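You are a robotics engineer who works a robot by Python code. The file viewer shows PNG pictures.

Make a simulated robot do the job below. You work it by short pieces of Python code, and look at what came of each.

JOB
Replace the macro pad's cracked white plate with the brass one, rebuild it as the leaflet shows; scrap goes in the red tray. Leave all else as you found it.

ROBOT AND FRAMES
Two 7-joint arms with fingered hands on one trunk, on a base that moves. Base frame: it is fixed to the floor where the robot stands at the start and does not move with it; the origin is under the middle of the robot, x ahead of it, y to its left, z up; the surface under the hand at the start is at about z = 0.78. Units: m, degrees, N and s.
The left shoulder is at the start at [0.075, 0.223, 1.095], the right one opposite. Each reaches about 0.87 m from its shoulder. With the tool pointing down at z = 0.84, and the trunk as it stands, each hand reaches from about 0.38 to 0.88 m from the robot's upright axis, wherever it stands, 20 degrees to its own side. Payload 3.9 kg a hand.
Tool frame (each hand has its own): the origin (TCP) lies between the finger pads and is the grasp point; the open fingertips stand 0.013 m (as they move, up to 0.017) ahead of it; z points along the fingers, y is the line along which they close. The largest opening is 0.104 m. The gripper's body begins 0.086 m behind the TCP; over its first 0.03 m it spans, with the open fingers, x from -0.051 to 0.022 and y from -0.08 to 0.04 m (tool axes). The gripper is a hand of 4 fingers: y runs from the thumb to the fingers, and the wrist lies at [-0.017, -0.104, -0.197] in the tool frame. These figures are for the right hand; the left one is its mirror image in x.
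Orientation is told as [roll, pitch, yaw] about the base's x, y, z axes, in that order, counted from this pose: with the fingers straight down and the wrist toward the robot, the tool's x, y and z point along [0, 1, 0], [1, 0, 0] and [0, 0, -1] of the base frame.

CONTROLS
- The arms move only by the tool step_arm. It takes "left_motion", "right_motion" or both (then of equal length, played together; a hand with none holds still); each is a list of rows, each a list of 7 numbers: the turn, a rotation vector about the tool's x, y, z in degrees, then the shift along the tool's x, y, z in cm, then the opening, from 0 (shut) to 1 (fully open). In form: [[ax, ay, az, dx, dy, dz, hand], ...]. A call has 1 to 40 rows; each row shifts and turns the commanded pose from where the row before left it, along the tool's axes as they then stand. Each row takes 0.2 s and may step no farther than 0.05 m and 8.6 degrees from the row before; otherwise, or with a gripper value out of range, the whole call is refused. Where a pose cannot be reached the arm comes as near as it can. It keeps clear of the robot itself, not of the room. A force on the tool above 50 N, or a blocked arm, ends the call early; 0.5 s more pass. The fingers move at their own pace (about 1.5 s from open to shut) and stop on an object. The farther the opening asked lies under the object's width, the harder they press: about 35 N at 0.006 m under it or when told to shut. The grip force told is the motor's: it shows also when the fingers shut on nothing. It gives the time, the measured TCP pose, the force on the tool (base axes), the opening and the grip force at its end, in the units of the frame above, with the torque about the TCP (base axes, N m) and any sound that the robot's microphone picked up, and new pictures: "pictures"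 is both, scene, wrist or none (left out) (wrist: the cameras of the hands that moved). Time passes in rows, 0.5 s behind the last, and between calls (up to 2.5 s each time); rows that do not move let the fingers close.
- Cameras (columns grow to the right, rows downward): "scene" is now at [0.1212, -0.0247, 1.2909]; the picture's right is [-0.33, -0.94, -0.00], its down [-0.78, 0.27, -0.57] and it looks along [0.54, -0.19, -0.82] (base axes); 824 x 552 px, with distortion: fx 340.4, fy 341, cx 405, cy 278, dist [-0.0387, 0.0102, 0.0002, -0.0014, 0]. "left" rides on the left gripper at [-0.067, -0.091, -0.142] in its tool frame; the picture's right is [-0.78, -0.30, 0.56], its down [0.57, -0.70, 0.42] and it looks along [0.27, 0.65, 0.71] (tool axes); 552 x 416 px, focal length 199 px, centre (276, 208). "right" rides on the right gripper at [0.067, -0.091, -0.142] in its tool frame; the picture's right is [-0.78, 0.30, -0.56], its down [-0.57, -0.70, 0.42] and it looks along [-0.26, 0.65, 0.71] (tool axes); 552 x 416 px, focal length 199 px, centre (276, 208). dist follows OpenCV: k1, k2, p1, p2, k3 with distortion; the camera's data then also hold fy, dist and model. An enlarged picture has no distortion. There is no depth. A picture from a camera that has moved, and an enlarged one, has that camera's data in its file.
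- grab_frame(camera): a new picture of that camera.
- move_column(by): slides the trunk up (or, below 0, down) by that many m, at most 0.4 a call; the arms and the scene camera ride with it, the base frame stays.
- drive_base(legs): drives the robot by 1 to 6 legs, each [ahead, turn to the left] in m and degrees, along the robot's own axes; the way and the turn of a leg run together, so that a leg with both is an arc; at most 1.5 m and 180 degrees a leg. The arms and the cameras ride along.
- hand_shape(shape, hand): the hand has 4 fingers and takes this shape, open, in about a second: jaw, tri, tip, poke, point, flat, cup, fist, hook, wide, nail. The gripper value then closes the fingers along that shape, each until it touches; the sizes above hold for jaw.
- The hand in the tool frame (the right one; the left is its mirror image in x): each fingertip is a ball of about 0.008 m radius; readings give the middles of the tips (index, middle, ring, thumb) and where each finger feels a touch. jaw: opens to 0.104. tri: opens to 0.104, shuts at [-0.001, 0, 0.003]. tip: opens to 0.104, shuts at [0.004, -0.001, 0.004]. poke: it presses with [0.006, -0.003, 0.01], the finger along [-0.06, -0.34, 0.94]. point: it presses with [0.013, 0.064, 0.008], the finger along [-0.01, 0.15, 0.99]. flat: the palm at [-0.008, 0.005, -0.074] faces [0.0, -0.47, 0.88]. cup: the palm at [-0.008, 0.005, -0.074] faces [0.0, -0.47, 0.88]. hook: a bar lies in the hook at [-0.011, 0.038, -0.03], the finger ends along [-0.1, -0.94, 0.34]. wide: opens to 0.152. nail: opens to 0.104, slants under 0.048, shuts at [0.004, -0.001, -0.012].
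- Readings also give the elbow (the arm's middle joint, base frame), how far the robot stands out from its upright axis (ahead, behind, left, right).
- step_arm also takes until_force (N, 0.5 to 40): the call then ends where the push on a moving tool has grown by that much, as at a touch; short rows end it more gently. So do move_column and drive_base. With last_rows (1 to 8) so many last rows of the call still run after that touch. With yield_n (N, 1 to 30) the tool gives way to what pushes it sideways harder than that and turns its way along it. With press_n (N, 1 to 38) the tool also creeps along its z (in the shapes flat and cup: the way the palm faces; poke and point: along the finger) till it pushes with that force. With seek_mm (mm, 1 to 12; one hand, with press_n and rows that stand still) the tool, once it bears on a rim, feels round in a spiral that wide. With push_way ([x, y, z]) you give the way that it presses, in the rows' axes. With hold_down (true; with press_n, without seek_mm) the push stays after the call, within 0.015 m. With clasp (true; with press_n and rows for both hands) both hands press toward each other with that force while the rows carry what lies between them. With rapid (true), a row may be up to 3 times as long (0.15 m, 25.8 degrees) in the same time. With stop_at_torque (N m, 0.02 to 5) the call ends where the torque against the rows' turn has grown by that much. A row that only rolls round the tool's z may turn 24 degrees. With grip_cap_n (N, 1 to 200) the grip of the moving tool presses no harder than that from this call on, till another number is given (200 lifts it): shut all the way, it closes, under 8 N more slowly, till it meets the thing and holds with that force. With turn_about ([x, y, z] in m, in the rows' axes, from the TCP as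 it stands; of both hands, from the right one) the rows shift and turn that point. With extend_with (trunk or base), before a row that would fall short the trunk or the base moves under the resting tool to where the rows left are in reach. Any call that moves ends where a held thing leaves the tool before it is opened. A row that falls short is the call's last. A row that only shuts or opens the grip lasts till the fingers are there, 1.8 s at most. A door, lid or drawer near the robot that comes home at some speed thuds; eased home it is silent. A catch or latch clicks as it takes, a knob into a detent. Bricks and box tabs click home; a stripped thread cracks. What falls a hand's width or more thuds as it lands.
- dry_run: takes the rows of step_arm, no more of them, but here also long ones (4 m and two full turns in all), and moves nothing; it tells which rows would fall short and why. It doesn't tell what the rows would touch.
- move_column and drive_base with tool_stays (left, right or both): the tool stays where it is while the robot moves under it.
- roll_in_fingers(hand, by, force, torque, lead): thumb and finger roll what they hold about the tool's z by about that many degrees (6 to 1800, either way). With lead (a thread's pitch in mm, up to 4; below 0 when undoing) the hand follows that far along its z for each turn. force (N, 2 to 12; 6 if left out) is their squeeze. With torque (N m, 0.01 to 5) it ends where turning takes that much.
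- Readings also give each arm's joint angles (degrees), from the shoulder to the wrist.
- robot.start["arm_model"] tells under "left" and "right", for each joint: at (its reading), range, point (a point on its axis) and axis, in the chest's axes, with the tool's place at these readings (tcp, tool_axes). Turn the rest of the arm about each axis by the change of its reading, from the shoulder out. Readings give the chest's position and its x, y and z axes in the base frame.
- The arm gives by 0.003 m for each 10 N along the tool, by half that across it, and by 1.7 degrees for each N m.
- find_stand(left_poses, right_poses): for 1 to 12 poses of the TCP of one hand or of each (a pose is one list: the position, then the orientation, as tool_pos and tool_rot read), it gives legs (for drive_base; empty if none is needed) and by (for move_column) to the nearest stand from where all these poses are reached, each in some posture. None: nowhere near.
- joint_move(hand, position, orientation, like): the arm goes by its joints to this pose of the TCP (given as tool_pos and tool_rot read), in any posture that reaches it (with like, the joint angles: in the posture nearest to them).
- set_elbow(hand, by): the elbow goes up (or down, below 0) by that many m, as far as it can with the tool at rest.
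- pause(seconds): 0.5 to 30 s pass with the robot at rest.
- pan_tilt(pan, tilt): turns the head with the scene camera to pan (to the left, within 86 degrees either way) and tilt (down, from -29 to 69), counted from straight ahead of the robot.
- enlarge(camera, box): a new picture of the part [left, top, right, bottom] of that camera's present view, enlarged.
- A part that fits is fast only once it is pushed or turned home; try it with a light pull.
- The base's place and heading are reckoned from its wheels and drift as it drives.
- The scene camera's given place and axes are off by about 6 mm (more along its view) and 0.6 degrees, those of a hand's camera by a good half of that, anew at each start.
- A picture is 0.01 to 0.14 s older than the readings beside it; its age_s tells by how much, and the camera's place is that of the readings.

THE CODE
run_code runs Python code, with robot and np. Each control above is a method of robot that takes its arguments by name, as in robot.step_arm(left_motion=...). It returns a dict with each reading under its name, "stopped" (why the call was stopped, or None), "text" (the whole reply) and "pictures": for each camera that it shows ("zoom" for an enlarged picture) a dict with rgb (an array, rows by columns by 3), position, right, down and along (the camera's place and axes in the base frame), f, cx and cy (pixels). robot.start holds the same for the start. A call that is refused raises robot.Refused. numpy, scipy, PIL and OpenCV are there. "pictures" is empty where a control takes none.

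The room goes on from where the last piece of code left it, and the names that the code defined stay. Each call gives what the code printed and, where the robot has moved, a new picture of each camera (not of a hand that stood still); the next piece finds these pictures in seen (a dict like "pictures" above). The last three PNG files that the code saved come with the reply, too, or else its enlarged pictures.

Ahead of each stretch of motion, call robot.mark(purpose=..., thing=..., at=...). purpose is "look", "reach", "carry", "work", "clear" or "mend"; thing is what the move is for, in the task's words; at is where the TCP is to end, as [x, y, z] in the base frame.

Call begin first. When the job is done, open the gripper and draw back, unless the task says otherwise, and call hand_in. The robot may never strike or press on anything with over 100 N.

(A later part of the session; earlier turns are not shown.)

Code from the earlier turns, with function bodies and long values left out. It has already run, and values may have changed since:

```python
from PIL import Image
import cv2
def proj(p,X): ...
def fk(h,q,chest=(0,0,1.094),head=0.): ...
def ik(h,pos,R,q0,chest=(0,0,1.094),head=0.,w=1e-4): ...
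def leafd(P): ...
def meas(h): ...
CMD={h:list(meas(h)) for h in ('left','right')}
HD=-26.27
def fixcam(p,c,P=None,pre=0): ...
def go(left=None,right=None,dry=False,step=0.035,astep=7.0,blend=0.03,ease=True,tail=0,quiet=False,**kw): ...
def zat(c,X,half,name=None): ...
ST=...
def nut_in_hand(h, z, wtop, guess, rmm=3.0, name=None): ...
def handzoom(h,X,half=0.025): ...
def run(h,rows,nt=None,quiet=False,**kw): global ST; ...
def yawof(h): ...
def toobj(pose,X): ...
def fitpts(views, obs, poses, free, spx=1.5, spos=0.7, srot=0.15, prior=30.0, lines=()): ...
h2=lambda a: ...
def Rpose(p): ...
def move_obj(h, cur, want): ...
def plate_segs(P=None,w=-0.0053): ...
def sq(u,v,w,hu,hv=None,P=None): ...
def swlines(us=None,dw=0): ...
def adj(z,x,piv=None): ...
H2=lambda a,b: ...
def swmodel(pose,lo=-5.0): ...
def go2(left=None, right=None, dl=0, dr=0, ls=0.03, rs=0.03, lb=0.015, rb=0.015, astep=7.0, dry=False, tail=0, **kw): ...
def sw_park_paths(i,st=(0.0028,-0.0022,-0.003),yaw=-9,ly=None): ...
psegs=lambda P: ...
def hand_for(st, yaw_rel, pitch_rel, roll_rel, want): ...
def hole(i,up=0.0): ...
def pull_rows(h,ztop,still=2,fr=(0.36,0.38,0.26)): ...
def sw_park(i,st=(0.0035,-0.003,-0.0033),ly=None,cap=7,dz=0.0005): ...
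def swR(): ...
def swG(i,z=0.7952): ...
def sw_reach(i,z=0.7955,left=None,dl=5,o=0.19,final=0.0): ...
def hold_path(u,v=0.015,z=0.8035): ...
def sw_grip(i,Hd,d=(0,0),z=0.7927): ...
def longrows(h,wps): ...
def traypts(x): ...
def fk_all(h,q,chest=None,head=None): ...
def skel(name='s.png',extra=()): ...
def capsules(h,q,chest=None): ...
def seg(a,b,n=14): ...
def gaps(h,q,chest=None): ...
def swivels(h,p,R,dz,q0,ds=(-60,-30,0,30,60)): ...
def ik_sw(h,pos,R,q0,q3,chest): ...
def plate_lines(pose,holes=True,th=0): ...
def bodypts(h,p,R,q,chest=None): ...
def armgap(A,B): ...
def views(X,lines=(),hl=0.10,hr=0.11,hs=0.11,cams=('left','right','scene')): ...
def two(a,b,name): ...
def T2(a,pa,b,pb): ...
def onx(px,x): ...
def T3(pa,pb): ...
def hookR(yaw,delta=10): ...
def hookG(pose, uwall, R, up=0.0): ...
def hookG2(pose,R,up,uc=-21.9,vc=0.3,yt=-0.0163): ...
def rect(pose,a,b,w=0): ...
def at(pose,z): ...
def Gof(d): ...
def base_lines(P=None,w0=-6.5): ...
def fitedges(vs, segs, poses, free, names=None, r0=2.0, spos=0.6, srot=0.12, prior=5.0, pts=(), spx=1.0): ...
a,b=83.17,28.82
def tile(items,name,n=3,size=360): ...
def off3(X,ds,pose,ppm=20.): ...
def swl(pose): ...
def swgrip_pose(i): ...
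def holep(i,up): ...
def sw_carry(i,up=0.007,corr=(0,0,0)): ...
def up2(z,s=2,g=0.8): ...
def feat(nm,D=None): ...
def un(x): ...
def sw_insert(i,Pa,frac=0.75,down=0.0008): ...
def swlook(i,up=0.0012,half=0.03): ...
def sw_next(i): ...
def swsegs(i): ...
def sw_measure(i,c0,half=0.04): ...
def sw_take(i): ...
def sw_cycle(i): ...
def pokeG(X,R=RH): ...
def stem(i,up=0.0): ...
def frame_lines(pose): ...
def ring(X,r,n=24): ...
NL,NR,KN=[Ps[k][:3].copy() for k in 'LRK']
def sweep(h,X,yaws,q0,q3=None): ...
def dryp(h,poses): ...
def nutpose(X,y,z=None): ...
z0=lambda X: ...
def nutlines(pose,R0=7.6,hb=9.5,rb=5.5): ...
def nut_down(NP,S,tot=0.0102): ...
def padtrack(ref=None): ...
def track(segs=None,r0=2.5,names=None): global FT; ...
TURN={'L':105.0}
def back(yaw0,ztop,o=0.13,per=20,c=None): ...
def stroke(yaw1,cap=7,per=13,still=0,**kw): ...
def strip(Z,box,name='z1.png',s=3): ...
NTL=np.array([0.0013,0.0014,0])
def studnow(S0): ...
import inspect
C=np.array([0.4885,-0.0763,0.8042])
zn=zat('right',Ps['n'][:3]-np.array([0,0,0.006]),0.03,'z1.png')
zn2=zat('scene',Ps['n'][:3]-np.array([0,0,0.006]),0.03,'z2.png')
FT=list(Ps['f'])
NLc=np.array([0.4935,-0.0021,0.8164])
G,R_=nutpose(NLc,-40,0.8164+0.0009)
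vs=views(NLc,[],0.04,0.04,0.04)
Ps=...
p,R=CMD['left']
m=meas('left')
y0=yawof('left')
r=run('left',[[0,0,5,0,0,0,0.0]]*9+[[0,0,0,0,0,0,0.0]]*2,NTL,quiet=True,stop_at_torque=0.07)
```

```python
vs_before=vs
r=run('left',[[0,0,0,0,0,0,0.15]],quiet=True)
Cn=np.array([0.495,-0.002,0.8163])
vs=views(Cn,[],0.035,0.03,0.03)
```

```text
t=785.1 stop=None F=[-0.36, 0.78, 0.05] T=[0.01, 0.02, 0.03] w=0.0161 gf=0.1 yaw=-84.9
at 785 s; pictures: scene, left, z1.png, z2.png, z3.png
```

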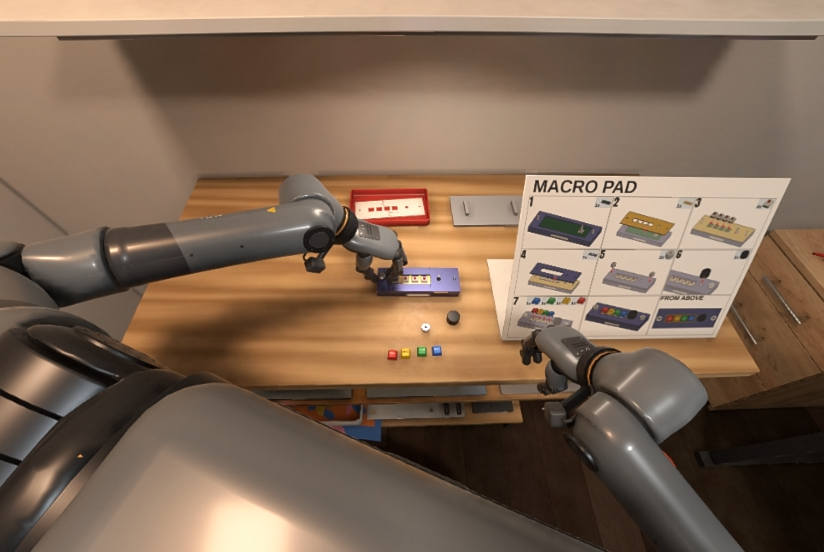

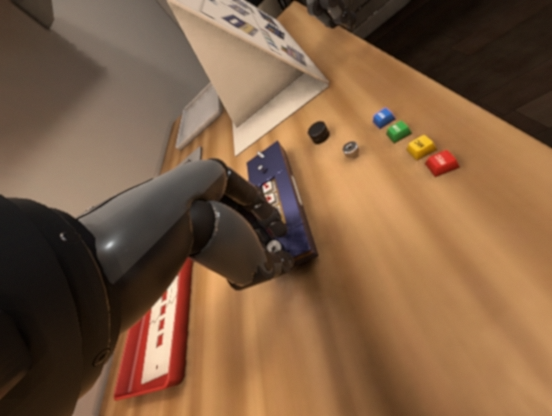

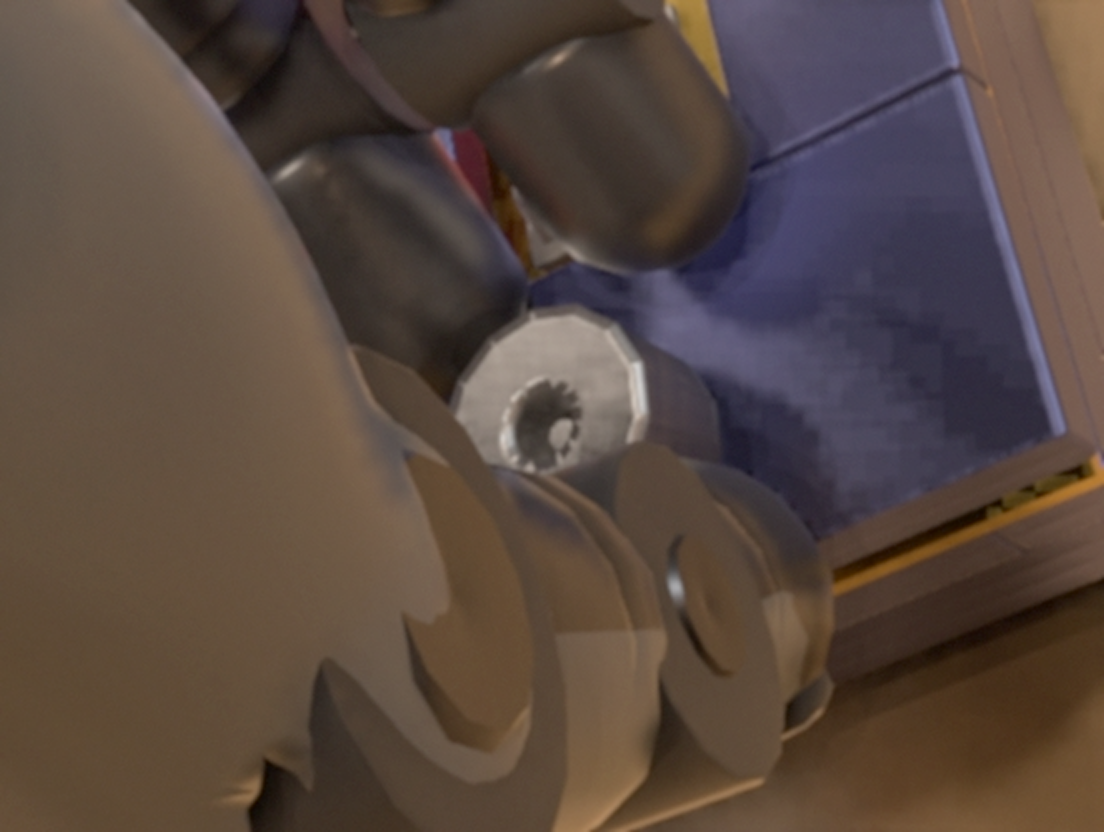

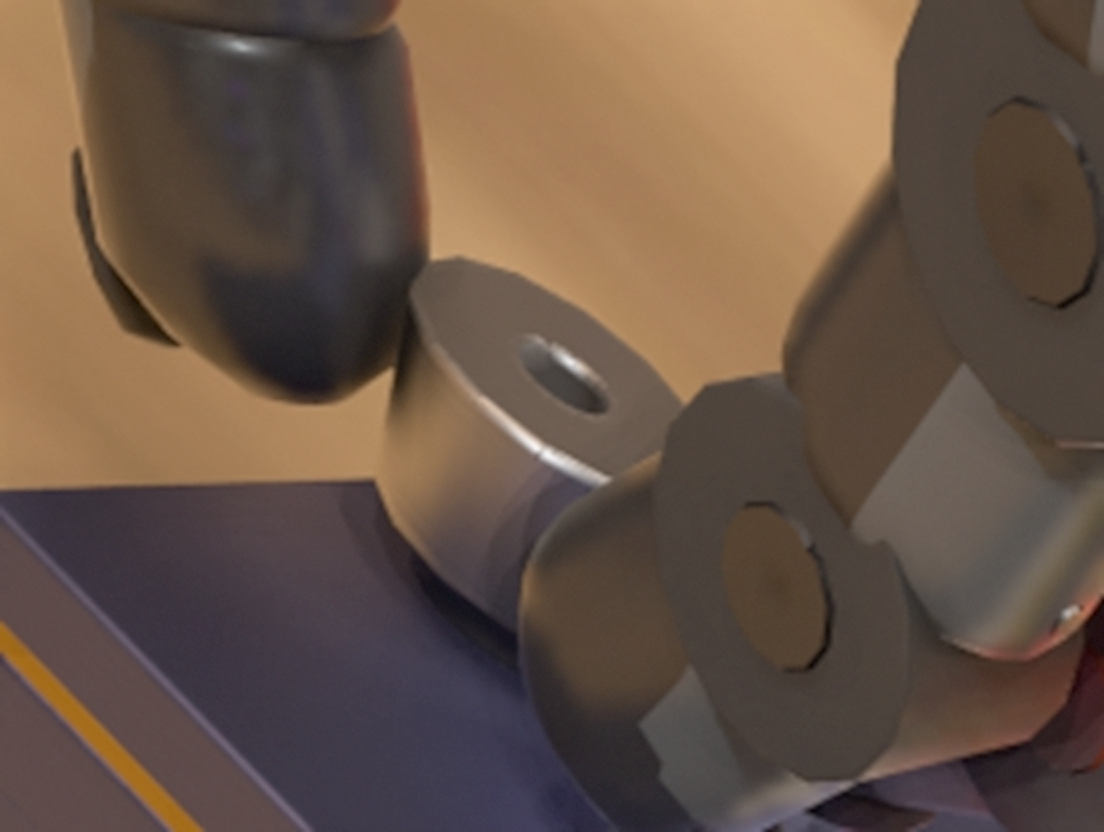

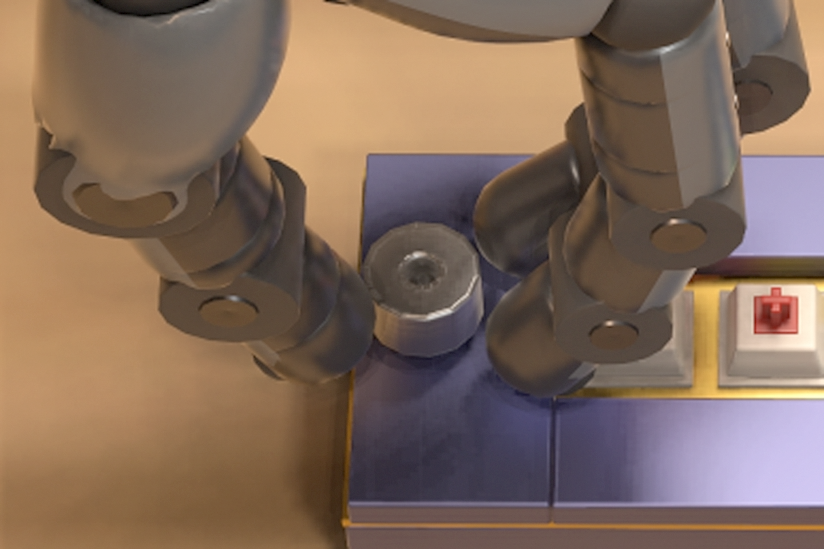

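```python
def rect(z,q,X,half=10,res=0.04):
    g=np.arange(-half,half+1e-6,res)*1e-3;U,V=np.meshgrid(g,-g)
    Pw=np.stack([X[0]+V,X[1]-U,np.full_like(U,X[2])],-1).reshape(-1,3)
    uv=proj(q,Pw).astype(np.float32).reshape(len(g),len(g),2)-0.5
    return cv2.remap(((z['rgb']/255.)**0.7*255).astype(np.uint8),uv[...,0],uv[...,1],cv2.INTER_CUBIC)
def rectpx(z,px,zt,**k):
    q=fixcam(z,z['cam']);d=q['along']+q['right']*(px[0]-q['cx'])/q['f']+q['down']*(px[1]-q['cy'])/q['f'];X=q['position']+d*(zt-q['position'][2])/d[2]
    im=rect(z,q,X,**k).copy();n=im.shape[0]//2
    for t in np.arange(0,360,30): cv2.line(im,(int(n+215*np.cos(np.radians(t))),int(n-215*np.sin(np.radians(t)))),(int(n+245*np.cos(np.radians(t))),int(n-245*np.sin(np.radians(t)))),(0,255,0),1)
    return im
A=np.vstack([np.hstack([rectpx(vs_before[0],H2(555,428),0.8163),rectpx(zn2,(407,251),0.8163),rectpx(zn,(292,139),0.8163)]),np.hstack([rectpx(vs[0],H2(540,425),0.8163),rectpx(vs[2],(421,273),0.8163),rectpx(vs[1],H2(563,375),0.8163)])])
Image.fromarray(A).save('z1.png')
```

```text
at 785 s; pictures: z1.png
```

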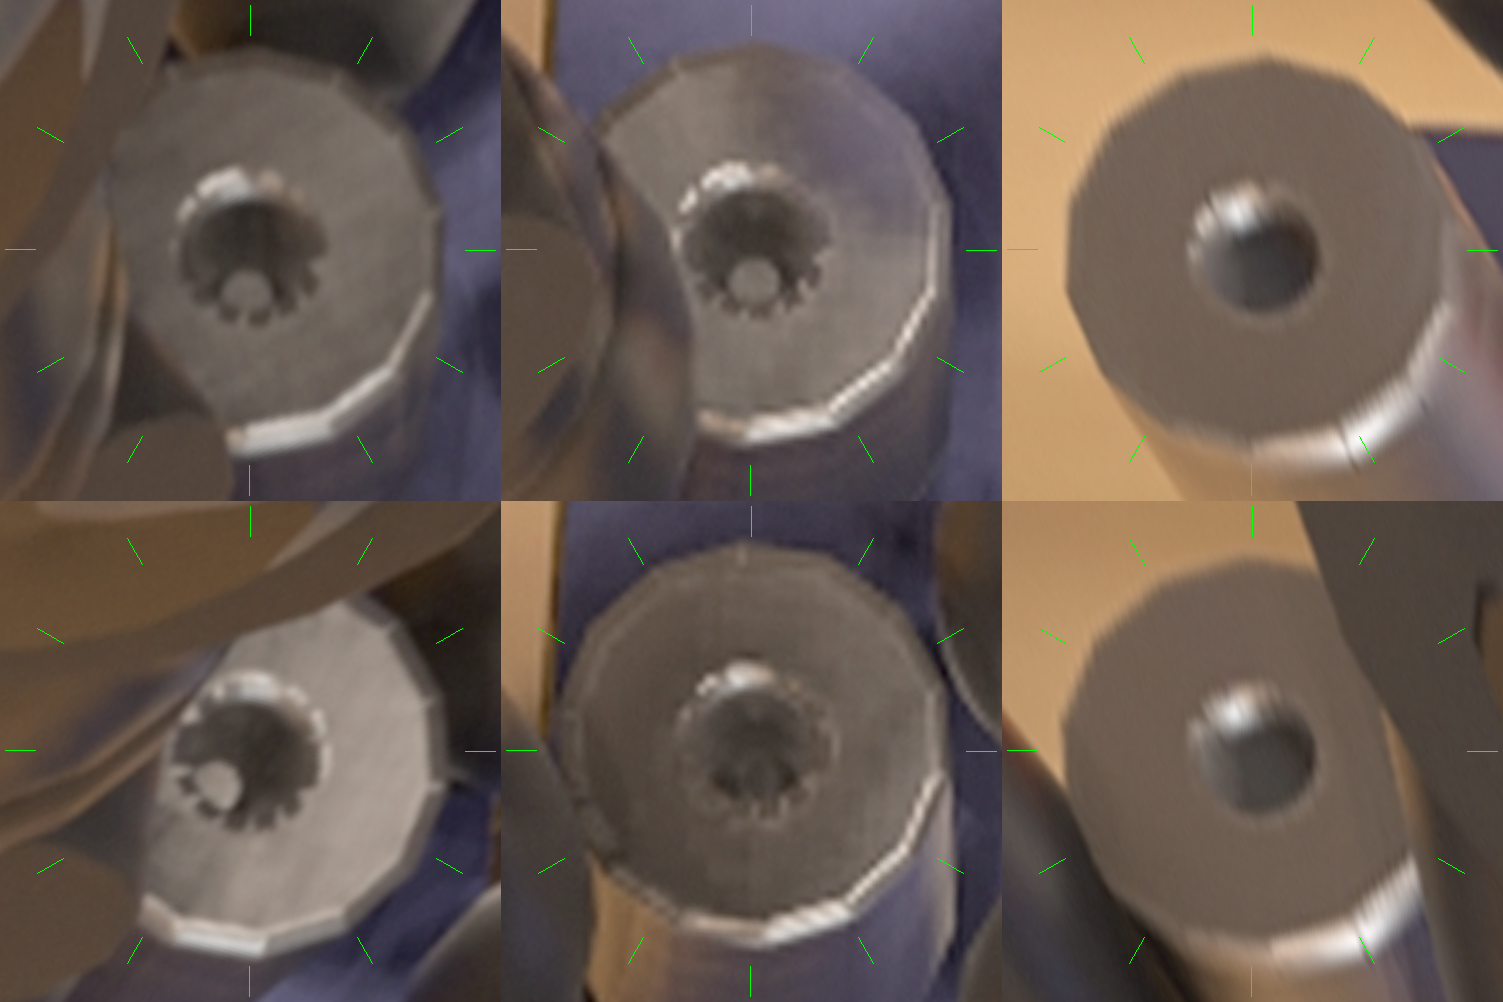

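```python
TURN['L']+=45
Ps,qs=fitpts(vs,[(0,'n',(0,0,0),H2(540,425)),(1,'n',(0,0,0),H2(563,375)),(2,'n',(0,0,0),(421,273))],{'n':list(Cn)+[0,0,0]},{'n':[0,1]})
NLc=np.array(Ps['n'][:3]);p,R=CMD['left'];print(R.T@(NLc-p)*1000,p)
r=back(-30,12.3,o=0.15,per=14,c=NLc)
print(CMD['left'][0],r['left_touch'])
r,d=stroke(-120,cap=7,per=9,yield_n=1.5,stop_at_torque=0.06)
print(r['left_fingertips'],r['left_torque'])
zb=zat('right',NLc-[0,0,0.004],0.03,'z2.png');zc=zat('scene',C,0.11,'z3.png')
```

```text
n [495.67  -2.23 816.3    0.     0.     0.  ] sd [0.53, 0.45]
 rms px 0.19 bad [] lines []
 cams [[-0.14, -0.5, 0.22, -0.0, -0.0, -0.0], [-0.1, 0.08, -0.1, 0.0, 0.0, 0.0], [0.24, 0.42, 0.18, -0.0, -0.0, 0.0]]
[3.6185 0.6797 1.9119] [ 0.492  -0.0019  0.8182]
t=786.8 stop=None F=[-0.2, -0.3, 0.7] T=[-0.02, 0.01, 0.02] w=0.0172 gf=0.2 yaw=-29.9 
[ 0.4944 -0.0031  0.8173] [None, None, None, [-0.0037, -0.0179, 0.013]]
t=790.5 stop=None F=[2.2, -1.3, -0.1] T=[0.0, 0.02, 0.06] w=0.0067 gf=7.0 yaw=-119.9 
   centre moved [-1.2  0.1  0.1] turned 90.0 [[-0.0041, 0.0061, 0.0039], [0.0071, 0.0062, 0.0034], None, [0.0021, -0.0067, 0.0028]]
[[-0.0077, 0.0108, 0.0035], [0.0103, 0.0091, 0.0039], [0.0299, -0.0047, -0.0633], [0.0005, -0.0147, 0.003]] [0.0, 0.02, 0.06]
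at 791 s; pictures: scene, left, z2.png, z3.png
```

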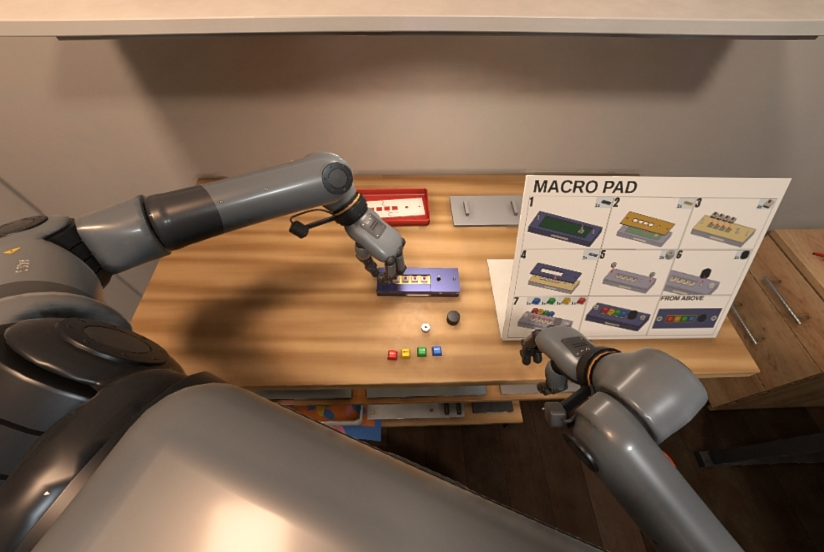

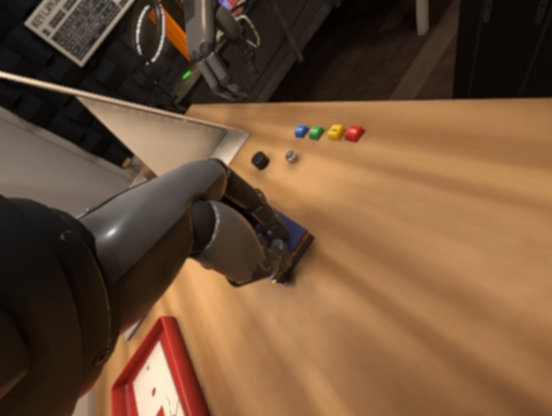

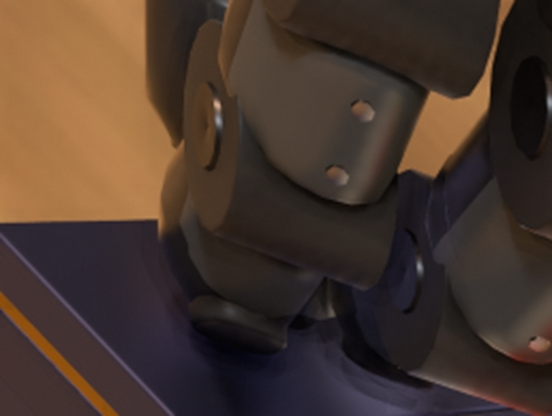

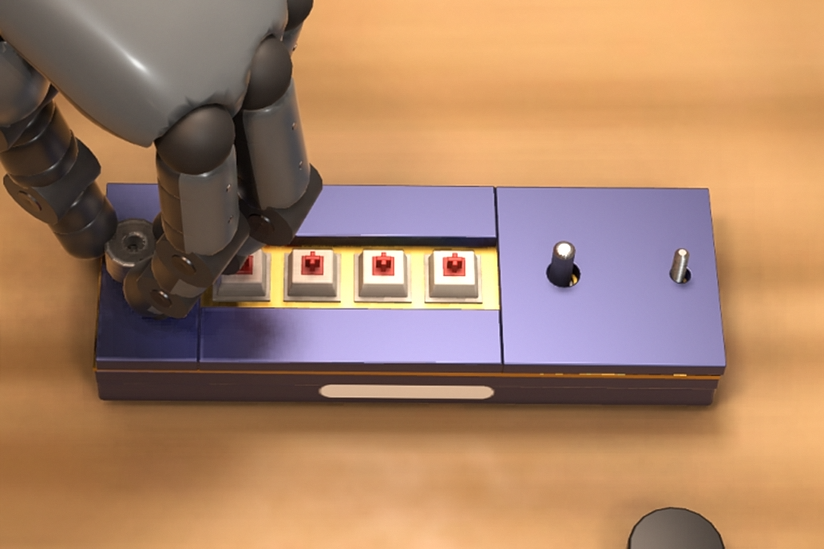

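```python
def nutface(name='z1.png',prev=None):
    z=zat('scene',NLc,0.03);z['_pose']=CMD['left']
    t,X,s=None,None,None
    q=fixcam(z,'scene');im=rect(z,q,NLc,half=12,res=0.05)
    return z,im
z,im=nutface()
Image.fromarray(np.hstack([cv2.resize(z['rgb'],(int(824*481/549),481)),im])).save('z1.png')
zsc=z
print(proj(fixcam(z,'scene'),NLc))
```

```text
[[418.2466 279.2019]]
at 791 s; pictures: z1.png
```

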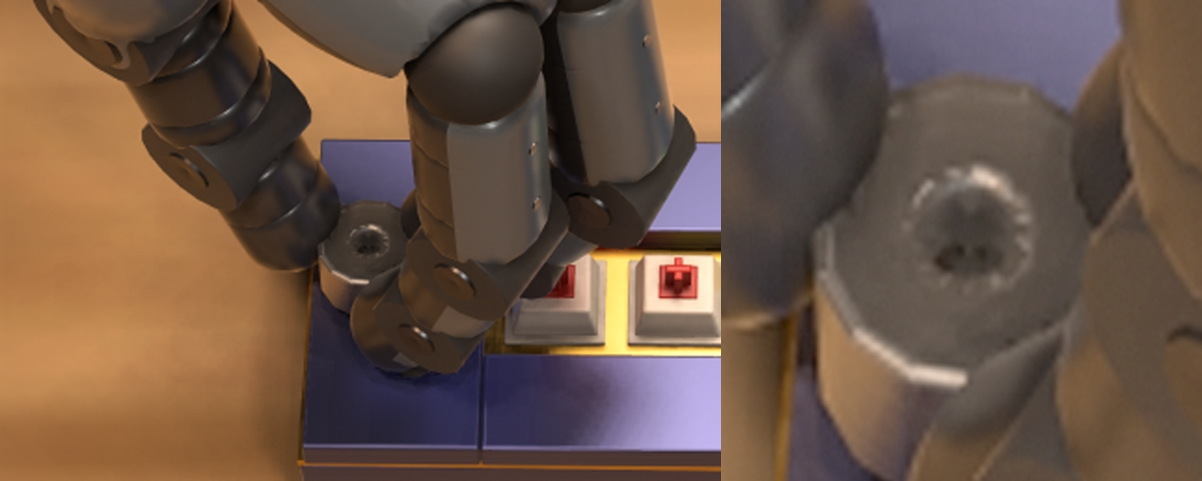

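```python
TURN['L']+=50
r=run('left',[[0,0,0,0,0,0,0.0]]+[[0,0,a_,0,0,0,0.0] for a_ in (2,4,4,4,3,1)]+[[0,0,0,0,0,0,0.0]]*2,NTL,quiet=True,grip_cap_n=10,stop_at_torque=0.06)
print(r['left_touch'],r['left_fingertips'])
z,im=nutface()
Image.fromarray(np.hstack([cv2.resize(z['rgb'],(int(824*481/549),481)),im])).save('z1.png')
zc=zat('scene',C,0.11,'z3.png')
```

```text
t=792.6 stop=None F=[0.44, 2.96, 0.33] T=[0.01, -0.01, 0.0] w=0.0036 gf=10.4 yaw=-138.2 
[[-0.0043, 0.0055, 0.003], [0.0075, 0.0062, 0.0056], None, [0.0001, -0.0041, 0.0003]] [[-0.0068, 0.0066, 0.0037], [0.0111, 0.0057, 0.0018], [0.03, -0.0049, -0.0635], [-0.0017, -0.007, 0.0008]]
at 793 s; pictures: scene, left, z1.png, z3.png
```

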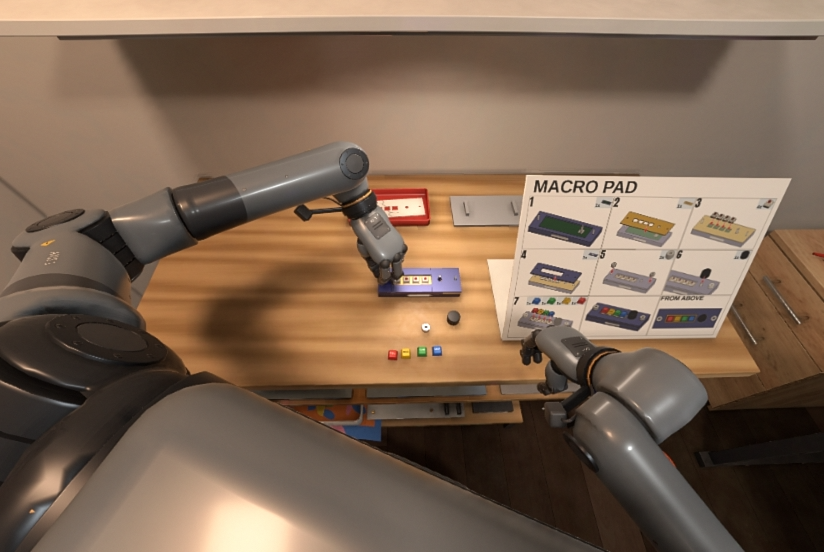

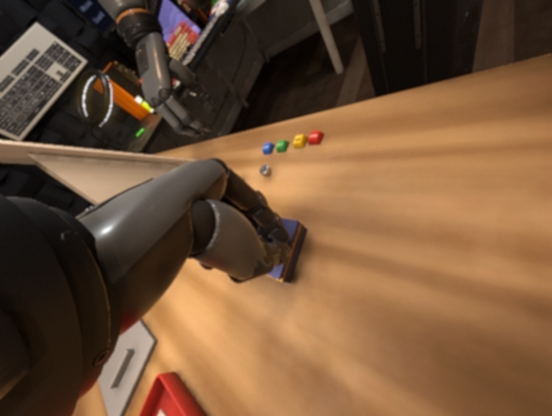

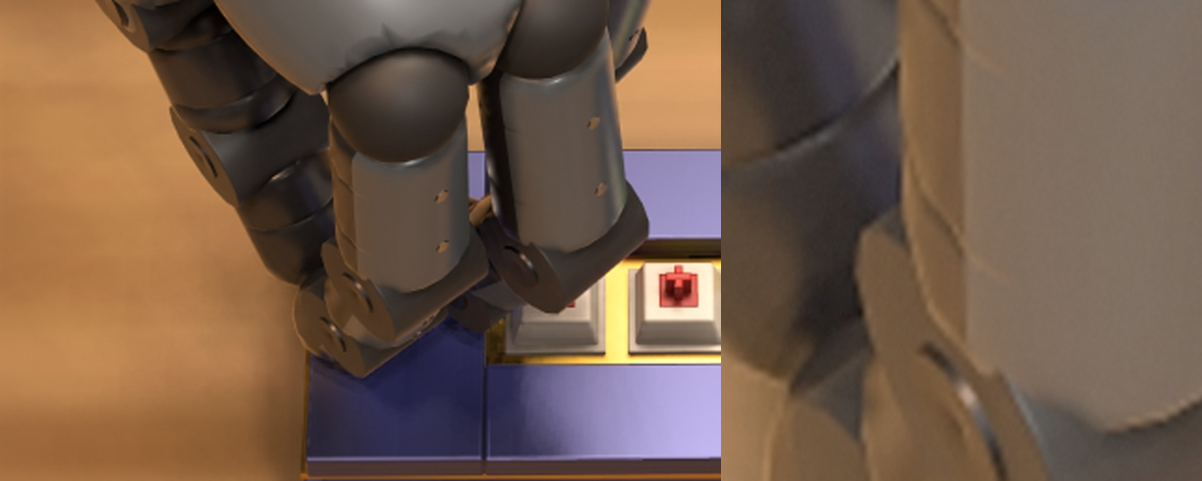

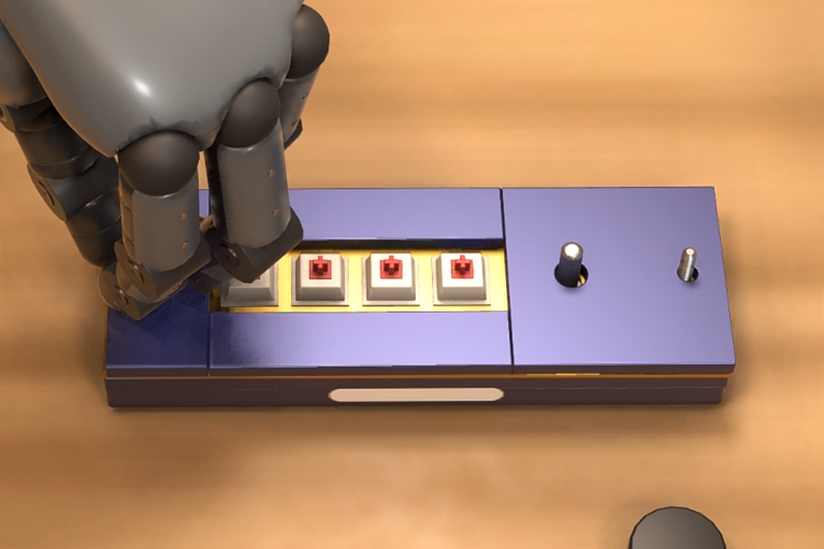

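```python
NLc=np.array([0.4942,-0.0042,0.8163])
r=back(-80,12.3,o=0.15,per=14,c=NLc)
print(CMD['left'][0],r['left_touch'])
vs=views(NLc,[],0.035,0.03,0.03)
```

```text
t=795.1 stop=None F=[0.3, -0.7, 0.1] T=[-0.03, -0.01, 0.01] w=0.0155 gf=0.1 yaw=-79.8 
Traceback (most recent call last):
  File "code306", line 3, in <module>
    print(CMD['left'][0],r['left_touch'])
                         ~^^^^^^^^^^^^^^
KeyError: 'left_touch'
at 795 s; pictures: scene, left
```

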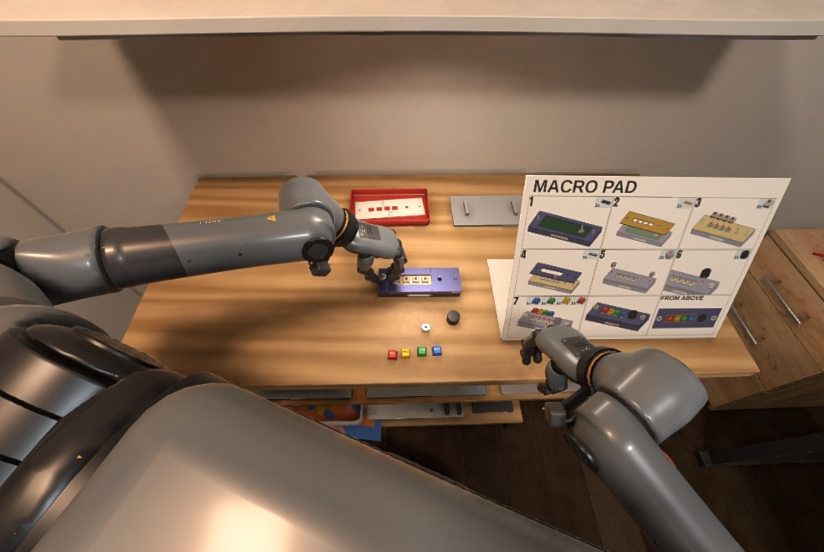

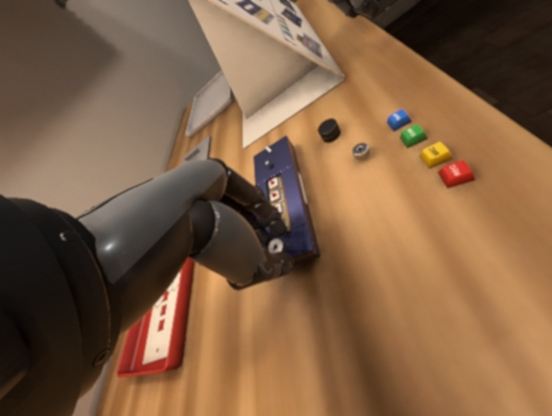

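```python
vs=views(NLc,[],0.035,0.03,0.03)
def borefind(z,X,rmm=3.0):
    z['_pose']=CMD['left'];t,Y,s=nut_in_hand(z['cam'],z,X[2],X,rmm);return Y,s
def faces(vs,X,name='z1.png',ret=False):
    ims=[];Ys=[]
    for z in vs:
        Y,s=borefind(z,X);Ys.append(Y);print(z['cam'],(Y*1000).round(1),round(s,2))
        im=rect(z,fixcam(z,z['cam']),Y).copy();n=im.shape[0]//2
        for t in np.arange(0,360,10): cv2.line(im,(int(n+(205 if t%30==0 else 225)*np.cos(np.radians(t))),int(n-(205 if t%30==0 else 225)*np.sin(np.radians(t)))),(int(n+245*np.cos(np.radians(t))),int(n-245*np.sin(np.radians(t)))),(0,255,0),1)
        ims.append(im)
    A=np.hstack(ims);Image.fromarray(A).save(name);return A,Ys
A0,Ys=faces(vs,NLc,'z1.png')
```

```text
left [493.7  -4.  816.3] 1.05
right [493.4  -4.3 816.3] 0.55
scene [493.3  -4.6 816.3] 0.56
at 795 s; pictures: z2.png, z3.png, z1.png
```

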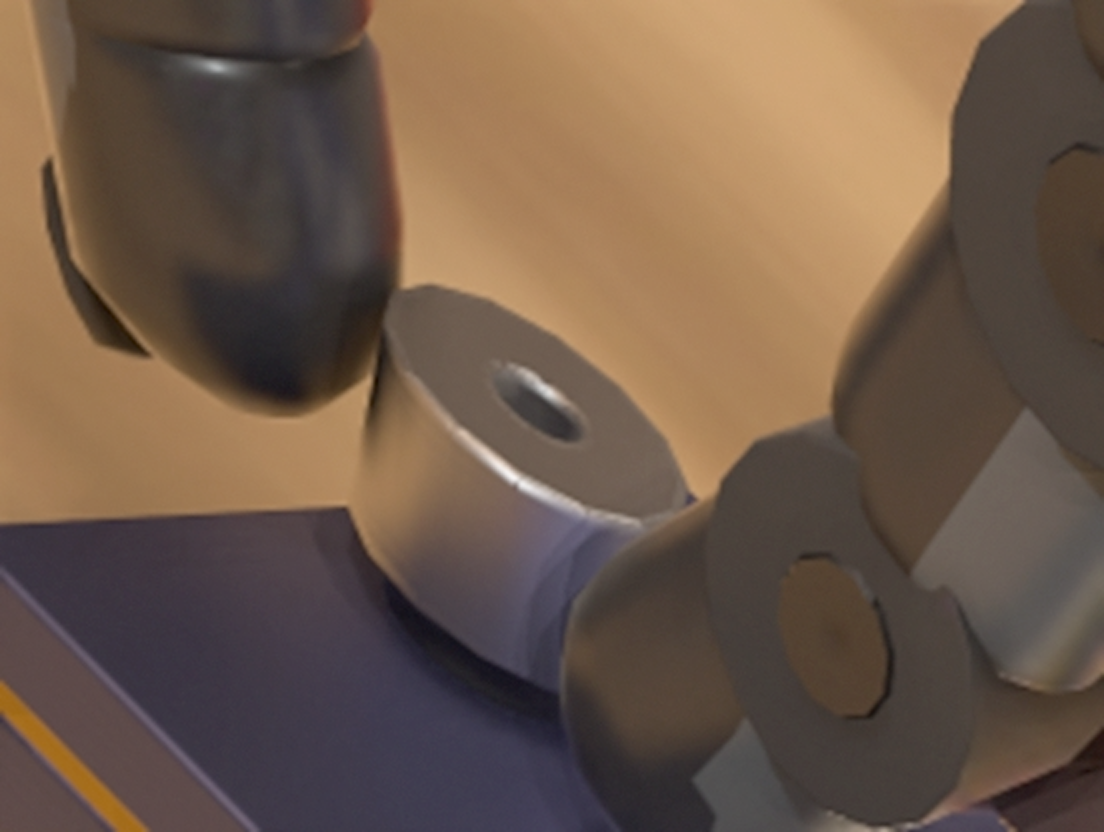

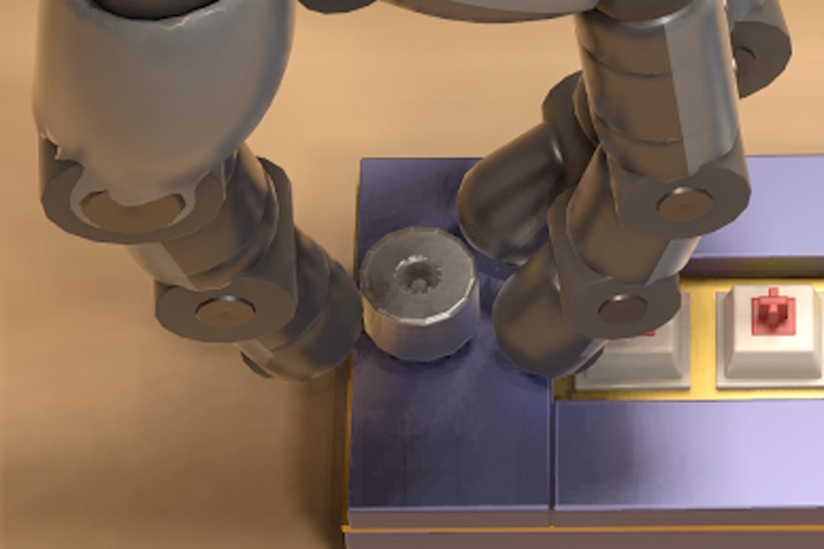

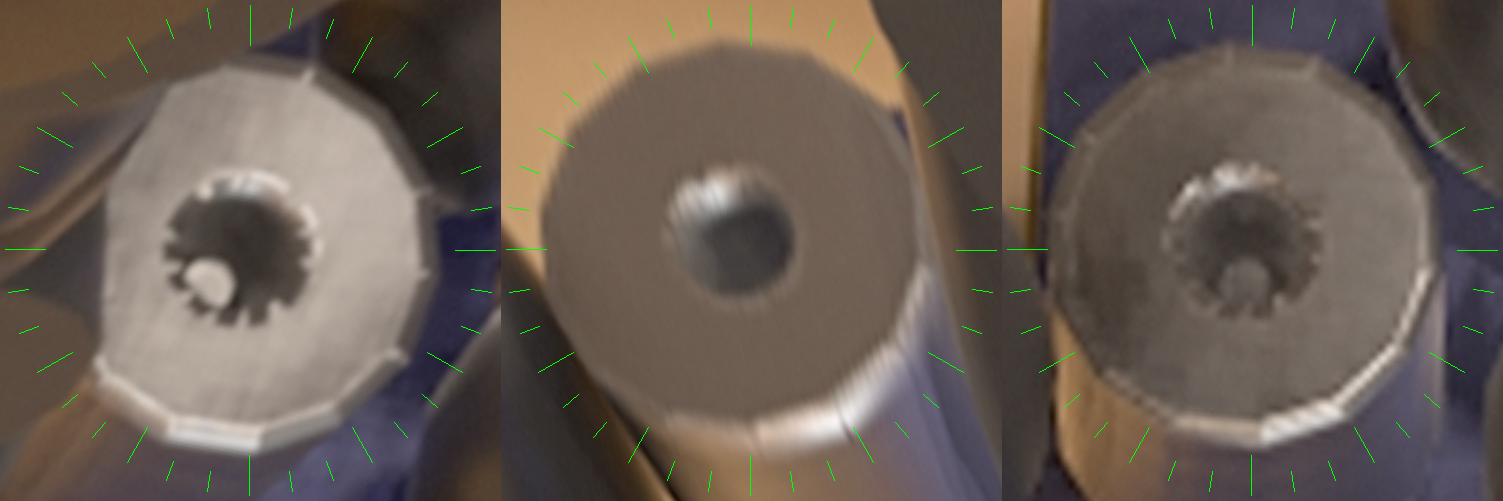

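```python
print(NR,KN)
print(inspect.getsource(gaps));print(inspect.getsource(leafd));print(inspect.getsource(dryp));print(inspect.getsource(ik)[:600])
X=np.array([0.389,-0.081,0.792])
vn=[zat(c,X,0.03) for c in ('left','right','scene')]
A,Ys=faces(vn,X,'z1.png')
S=np.array([0.4855,-0.1503,0.8135])
vst=[zat(c,S,0.05,f'z{i+2}.png' if i<2 else None) for i,c in enumerate(('right','scene','left'))]
```

```text
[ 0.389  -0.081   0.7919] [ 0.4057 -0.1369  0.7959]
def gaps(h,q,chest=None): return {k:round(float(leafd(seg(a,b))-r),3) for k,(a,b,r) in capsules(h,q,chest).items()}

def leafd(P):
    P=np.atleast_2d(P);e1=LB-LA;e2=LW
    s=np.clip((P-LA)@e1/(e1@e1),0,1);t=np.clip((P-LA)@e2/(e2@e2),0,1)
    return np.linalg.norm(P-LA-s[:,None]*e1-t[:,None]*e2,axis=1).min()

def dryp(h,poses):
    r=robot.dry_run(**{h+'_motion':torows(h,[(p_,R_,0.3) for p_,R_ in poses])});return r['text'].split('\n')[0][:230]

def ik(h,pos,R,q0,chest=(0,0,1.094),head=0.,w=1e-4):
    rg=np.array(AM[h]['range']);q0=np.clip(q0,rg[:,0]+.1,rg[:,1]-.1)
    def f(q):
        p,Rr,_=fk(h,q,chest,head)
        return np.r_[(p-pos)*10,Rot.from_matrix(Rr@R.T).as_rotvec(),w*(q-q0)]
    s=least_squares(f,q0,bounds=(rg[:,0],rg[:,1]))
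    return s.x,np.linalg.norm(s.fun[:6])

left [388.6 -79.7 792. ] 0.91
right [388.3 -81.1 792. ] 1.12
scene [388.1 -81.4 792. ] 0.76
at 795 s; pictures: z1.png, z2.png, z3.png
```

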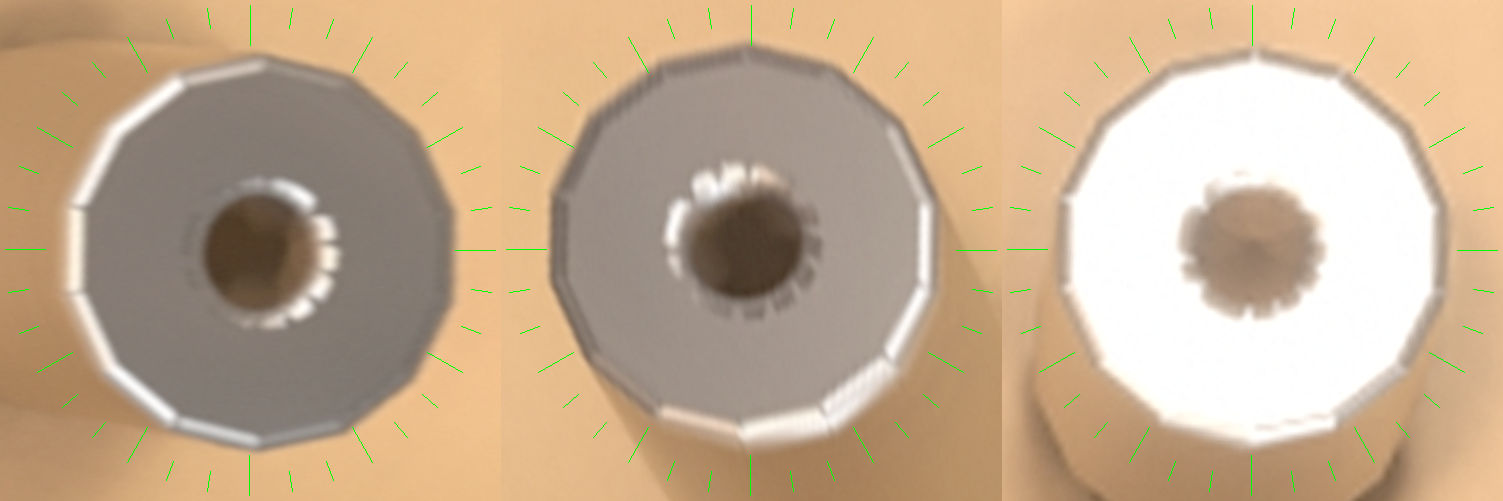

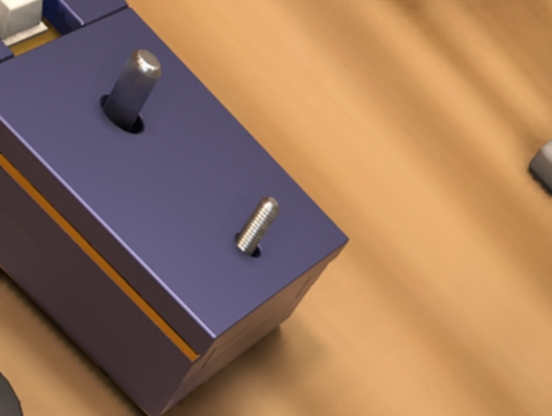

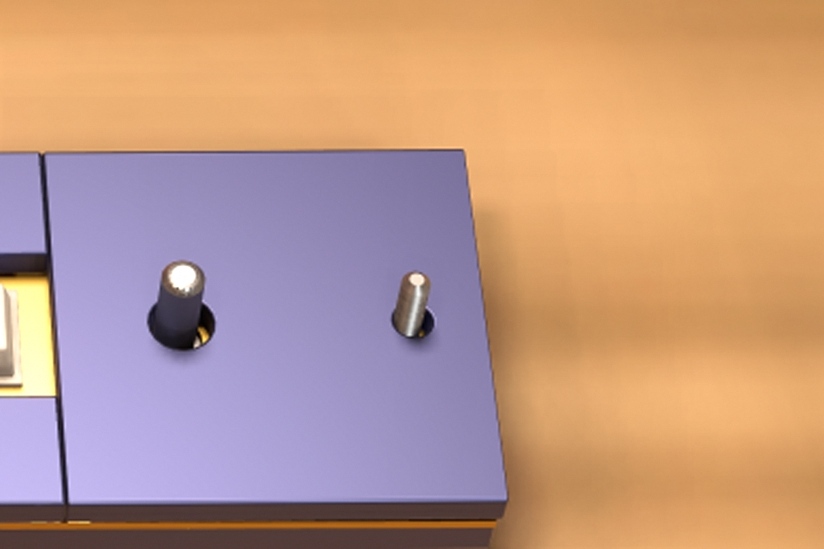

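```python
obs=[(0,'st',(0,0,0),(269,201)),(1,'st',(0,0,0),(416,279)),(0,'sh',(0,0,0),(146,58)),(1,'sh',(0,0,0),(182,275)),
(0,'f',(a,b,0),(348,239)),(0,'f',(a,-b,0),(213,338)),(0,'f',(24.2,b,0),(127,8)),(1,'f',(a,b,0),(464,151)),(1,'f',(a,-b,0),(506,497)),(1,'f',(24.2,b,0),(42,155)),(1,'f',(24.2,-b,0),(65,500))]
Ps,qs=fitpts(vst[:2],obs,{'f':[0.490,-0.078,0.8042,-3.3,0,0],'st':list(S)+[0,0,0],'sh':[0.487,-0.119,0.815,0,0,0]},{'f':[0,1,3],'st':[0,1,2],'sh':[0,1,2]},spos=1.0)
for n in ('st','sh'): print(n,toobj(Ps['f'],Ps[n][:3]).round(2))
FT=list(Ps['f']);FT0=list(FT);STR=np.array(Ps['st'][:3]);SHF=np.array(Ps['sh'][:3])
NR=np.array([0.3884,-0.0807,0.792])
p,R=CMD['left']
Gp,Rp=nutpose(NR,-65,0.793)
print(dryp('left',[(p+[0,0,0.02],R),(Gp+[0,0,0.04],Rp),(Gp,Rp),(Gp+[0,0,0.04],Rp)]+[nutpose(STR,y,0.829) for y in (-50,-30,-15,-60,-100,-140,-160)]))
q=np.array(ST['left_joint angles']);ch=ST['chest position'];print(HD)
for X_,y in [(NR,-65)]+[(STR,y) for y in (-50,-30,-15,-5,-30,-60,-90,-120,-140,-160)]:
    G,R_=nutpose(X_,y,0.818 if X_ is STR else 0.793);q,e=ik('left',G,R_,q,ch,HD);print(y,q.round(0),round(e,4),round(leafd(bodypts('left',q,ch,HD)) if False else 0,3))
```

```text
f [489.34 -77.14 804.2   -3.41   0.     0.  ] sd [0.95, 0.72, 0.19]
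st [ 485.04 -149.47  813.93    0.      0.      0.  ] sd [1.06, 0.74, 0.51]
sh [ 486.89 -117.94  815.5     0.      0.      0.  ] sd [1.01, 0.73, 0.48]
 rms px 1.42 bad [] lines []
 cams [[-0.06, -0.68, 0.63, 0.04, -0.04, -0.01], [0.06, 0.68, 0.8, -0.02, -0.1, 0.01]]
st [[72.46  0.01  9.73]]
sh [[40.87 -0.02 11.3 ]]
every row is in reach
-26.27
-65 [ -2.  51. -44. 136.  19. -60.  24.] 0.0001 0
-50 [ 16.  37. -43. 120.  18. -70.  34.] 0.0 0
-30 [ 15.  29. -44. 117.   3. -81.  52.] 0.0 0
-15 [ 15.  24. -45. 114.  -6. -90.  63.] 0.0 0
-5 [ 16.  19. -46. 111. -10. -95.  71.] 0.0 0
-30 [ 15.  29. -44. 117.   3. -81.  52.] 0.0 0
-60 [ 17.  40. -41. 120.  28. -66.  24.] 0.0 0
-90 [ 23.  44. -38. 115.  57. -64. -13.] 0.0001 0
-120 [ 31.  40. -36. 103.  79. -76. -48.] 0.0 0
-140 [ 38.  37. -38.  94.  87. -86. -67.] 0.0 0
-160 [ 44.  33. -41.  86.  91. -97. -85.] 0.0 0
at 795 s; pictures: scene
```

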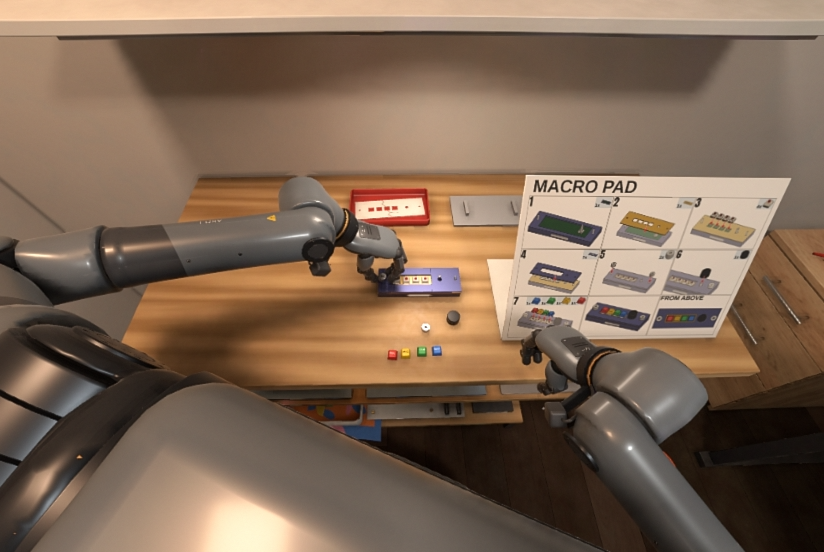

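```python
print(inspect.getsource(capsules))
q=np.array(ST['left_joint angles']);qr=np.array(ST['right_joint angles'])
try:
    Br=bodypts('right',*CMD['right'],qr)
    for X_,y in [(NR,-65)]+[(STR,y) for y in (-50,-30,-15,-5,-30,-60,-90,-120,-140,-160)]:
        G,R_=nutpose(X_,y,0.818 if X_ is STR else 0.793);q,e=ik('left',G,R_,q,ch,HD);B=bodypts('left',G,R_,q)
        lf=min((round(leafd(x)-r_,3),k) for x,r_,k in B)
        print(y,lf,armgap(B,Br),'max x',round(max(x[0]+r_ for x,r_,k in B),3),'max z',round(max(x[2]+r_ for x,r_,k in B if x[0]>0.45),3))
except Exception as e:
    import traceback;traceback.print_exc()
```

```text
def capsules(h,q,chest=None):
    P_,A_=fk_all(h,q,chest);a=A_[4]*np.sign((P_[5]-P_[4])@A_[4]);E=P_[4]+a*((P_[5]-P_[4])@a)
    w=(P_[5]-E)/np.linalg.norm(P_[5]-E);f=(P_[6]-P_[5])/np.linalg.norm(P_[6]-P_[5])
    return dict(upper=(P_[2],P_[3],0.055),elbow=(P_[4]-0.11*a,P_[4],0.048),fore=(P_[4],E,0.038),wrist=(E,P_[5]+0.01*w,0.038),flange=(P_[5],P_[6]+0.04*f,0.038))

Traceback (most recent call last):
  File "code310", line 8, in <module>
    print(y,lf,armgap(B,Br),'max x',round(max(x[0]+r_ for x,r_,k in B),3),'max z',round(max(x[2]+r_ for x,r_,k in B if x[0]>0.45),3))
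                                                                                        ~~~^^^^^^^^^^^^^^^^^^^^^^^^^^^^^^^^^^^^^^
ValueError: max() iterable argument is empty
at 795 s; pictures: none, as the robot has not moved
```

```python
q=np.array(ST['left_joint angles'])
print(fk('left',q,ch,HD)[0],CMD['left'][0], capsules('left',q)['flange'])
for X_,y in [(NR,-65)]+[(STR,y) for y in (-50,-30,-15,-5,-30,-60,-90,-120,-140,-160)]:
    G,R_=nutpose(X_,y,0.818 if X_ is STR else 0.793);q,e=ik('left',G,R_,q,ch,HD);B=bodypts('left',G,R_,q)
    lf=min((round(leafd(x)-r_,3),k) for x,r_,k in B)
    print(y,lf,armgap(B,Br),'max x',round(max(x[0]+r_ for x,r_,k in B),3),'max z',round(max([0]+[x[2]+r_ for x,r_,k in B if x[0]>0.45]),3))
```

```text
[ 0.4922 -0.0027  0.8174] [ 0.4926 -0.0032  0.8177] (array([0.4896, 0.104 , 1.0135]), array([0.4999, 0.0474, 0.9378]), 0.038)
-65 (np.float64(0.087), 'idx') (0.108, 'idx', 'idx') max x 0.449 max z 0
-50 (np.float64(0.072), 'palm') (0.104, 'cam', 'idx') max x 0.548 max z 0.998
-30 (np.float64(0.071), 'palm') (0.07, 'cam', 'palm') max x 0.547 max z 0.977
-15 (np.float64(0.057), 'cam') (0.054, 'cam', 'palm') max x 0.542 max z 0.958
-5 (np.float64(0.042), 'cam') (0.051, 'cam', 'palm') max x 0.544 max z 0.958
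-30 (np.float64(0.071), 'palm') (0.07, 'cam', 'palm') max x 0.547 max z 0.977
-60 (np.float64(0.07), 'idx') (0.123, 'cam', 'idx') max x 0.547 max z 1.055
-90 (np.float64(0.055), 'idx') (0.129, 'idx', 'idx') max x 0.548 max z 1.06
-120 (np.float64(0.051), 'idx') (0.111, 'idx', 'idx') max x 0.598 max z 1.08
-140 (np.float64(0.05), 'palm') (0.108, 'idx', 'idx') max x 0.622 max z 1.087
-160 (np.float64(0.047), 'palm') (0.112, 'idx', 'idx') max x 0.636 max z 1.089
at 795 s; pictures: none, as the robot has not moved
```

```python
p,R=CMD['left']
robot.mark(purpose='reach',thing='second thumb nut',at=Gp.tolist())
r=go(left=[(p+[0,0,0.022],R,0.15),(Gp+[0,0,0.045],Rp,0.2),(Gp+[0,0,0.012],Rp,0.2),(Gp+[0,0,0.0005],Rp,0.2)],step=0.02,blend=0.012)
z=handzoom('left',NR,0.03);t,X_,s=nut_in_hand('left',z,0.792,NR);print(t*1000,X_,s)
vs=views(NR,[],0.05,0.06,0.06)
```

```text
t=798.0 stopped=None
 left: pos [0.3861, -0.0795, 0.7931] rot [0.1, -0.2, -65.1] F [0.2, 0.1, 1.2] T [0.0, -0.03, 0.0] w 0.0204 gf 0.2 tips [-0.0085, 0.0178, 0.0044] [0.0012, -0.0196, 0.0025]
 extra {'left_touch': [None, None, None, [-0.0025, -0.0234, 0.0127]]}
  left cmd-aim [ 0.2 -0.1  0.1] cam-cmd [-0.7  0.9 -0.9] read-cmd [-0.8  0.5 -0.5] rot cam-cmd [-0.07 -0.07 -0.04]
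[1.3594 2.0079 1.2434] [ 0.3885 -0.0809  0.792 ] 0.5322597026824951
at 798 s; pictures: scene, left, z1.png, z2.png, z3.png
```

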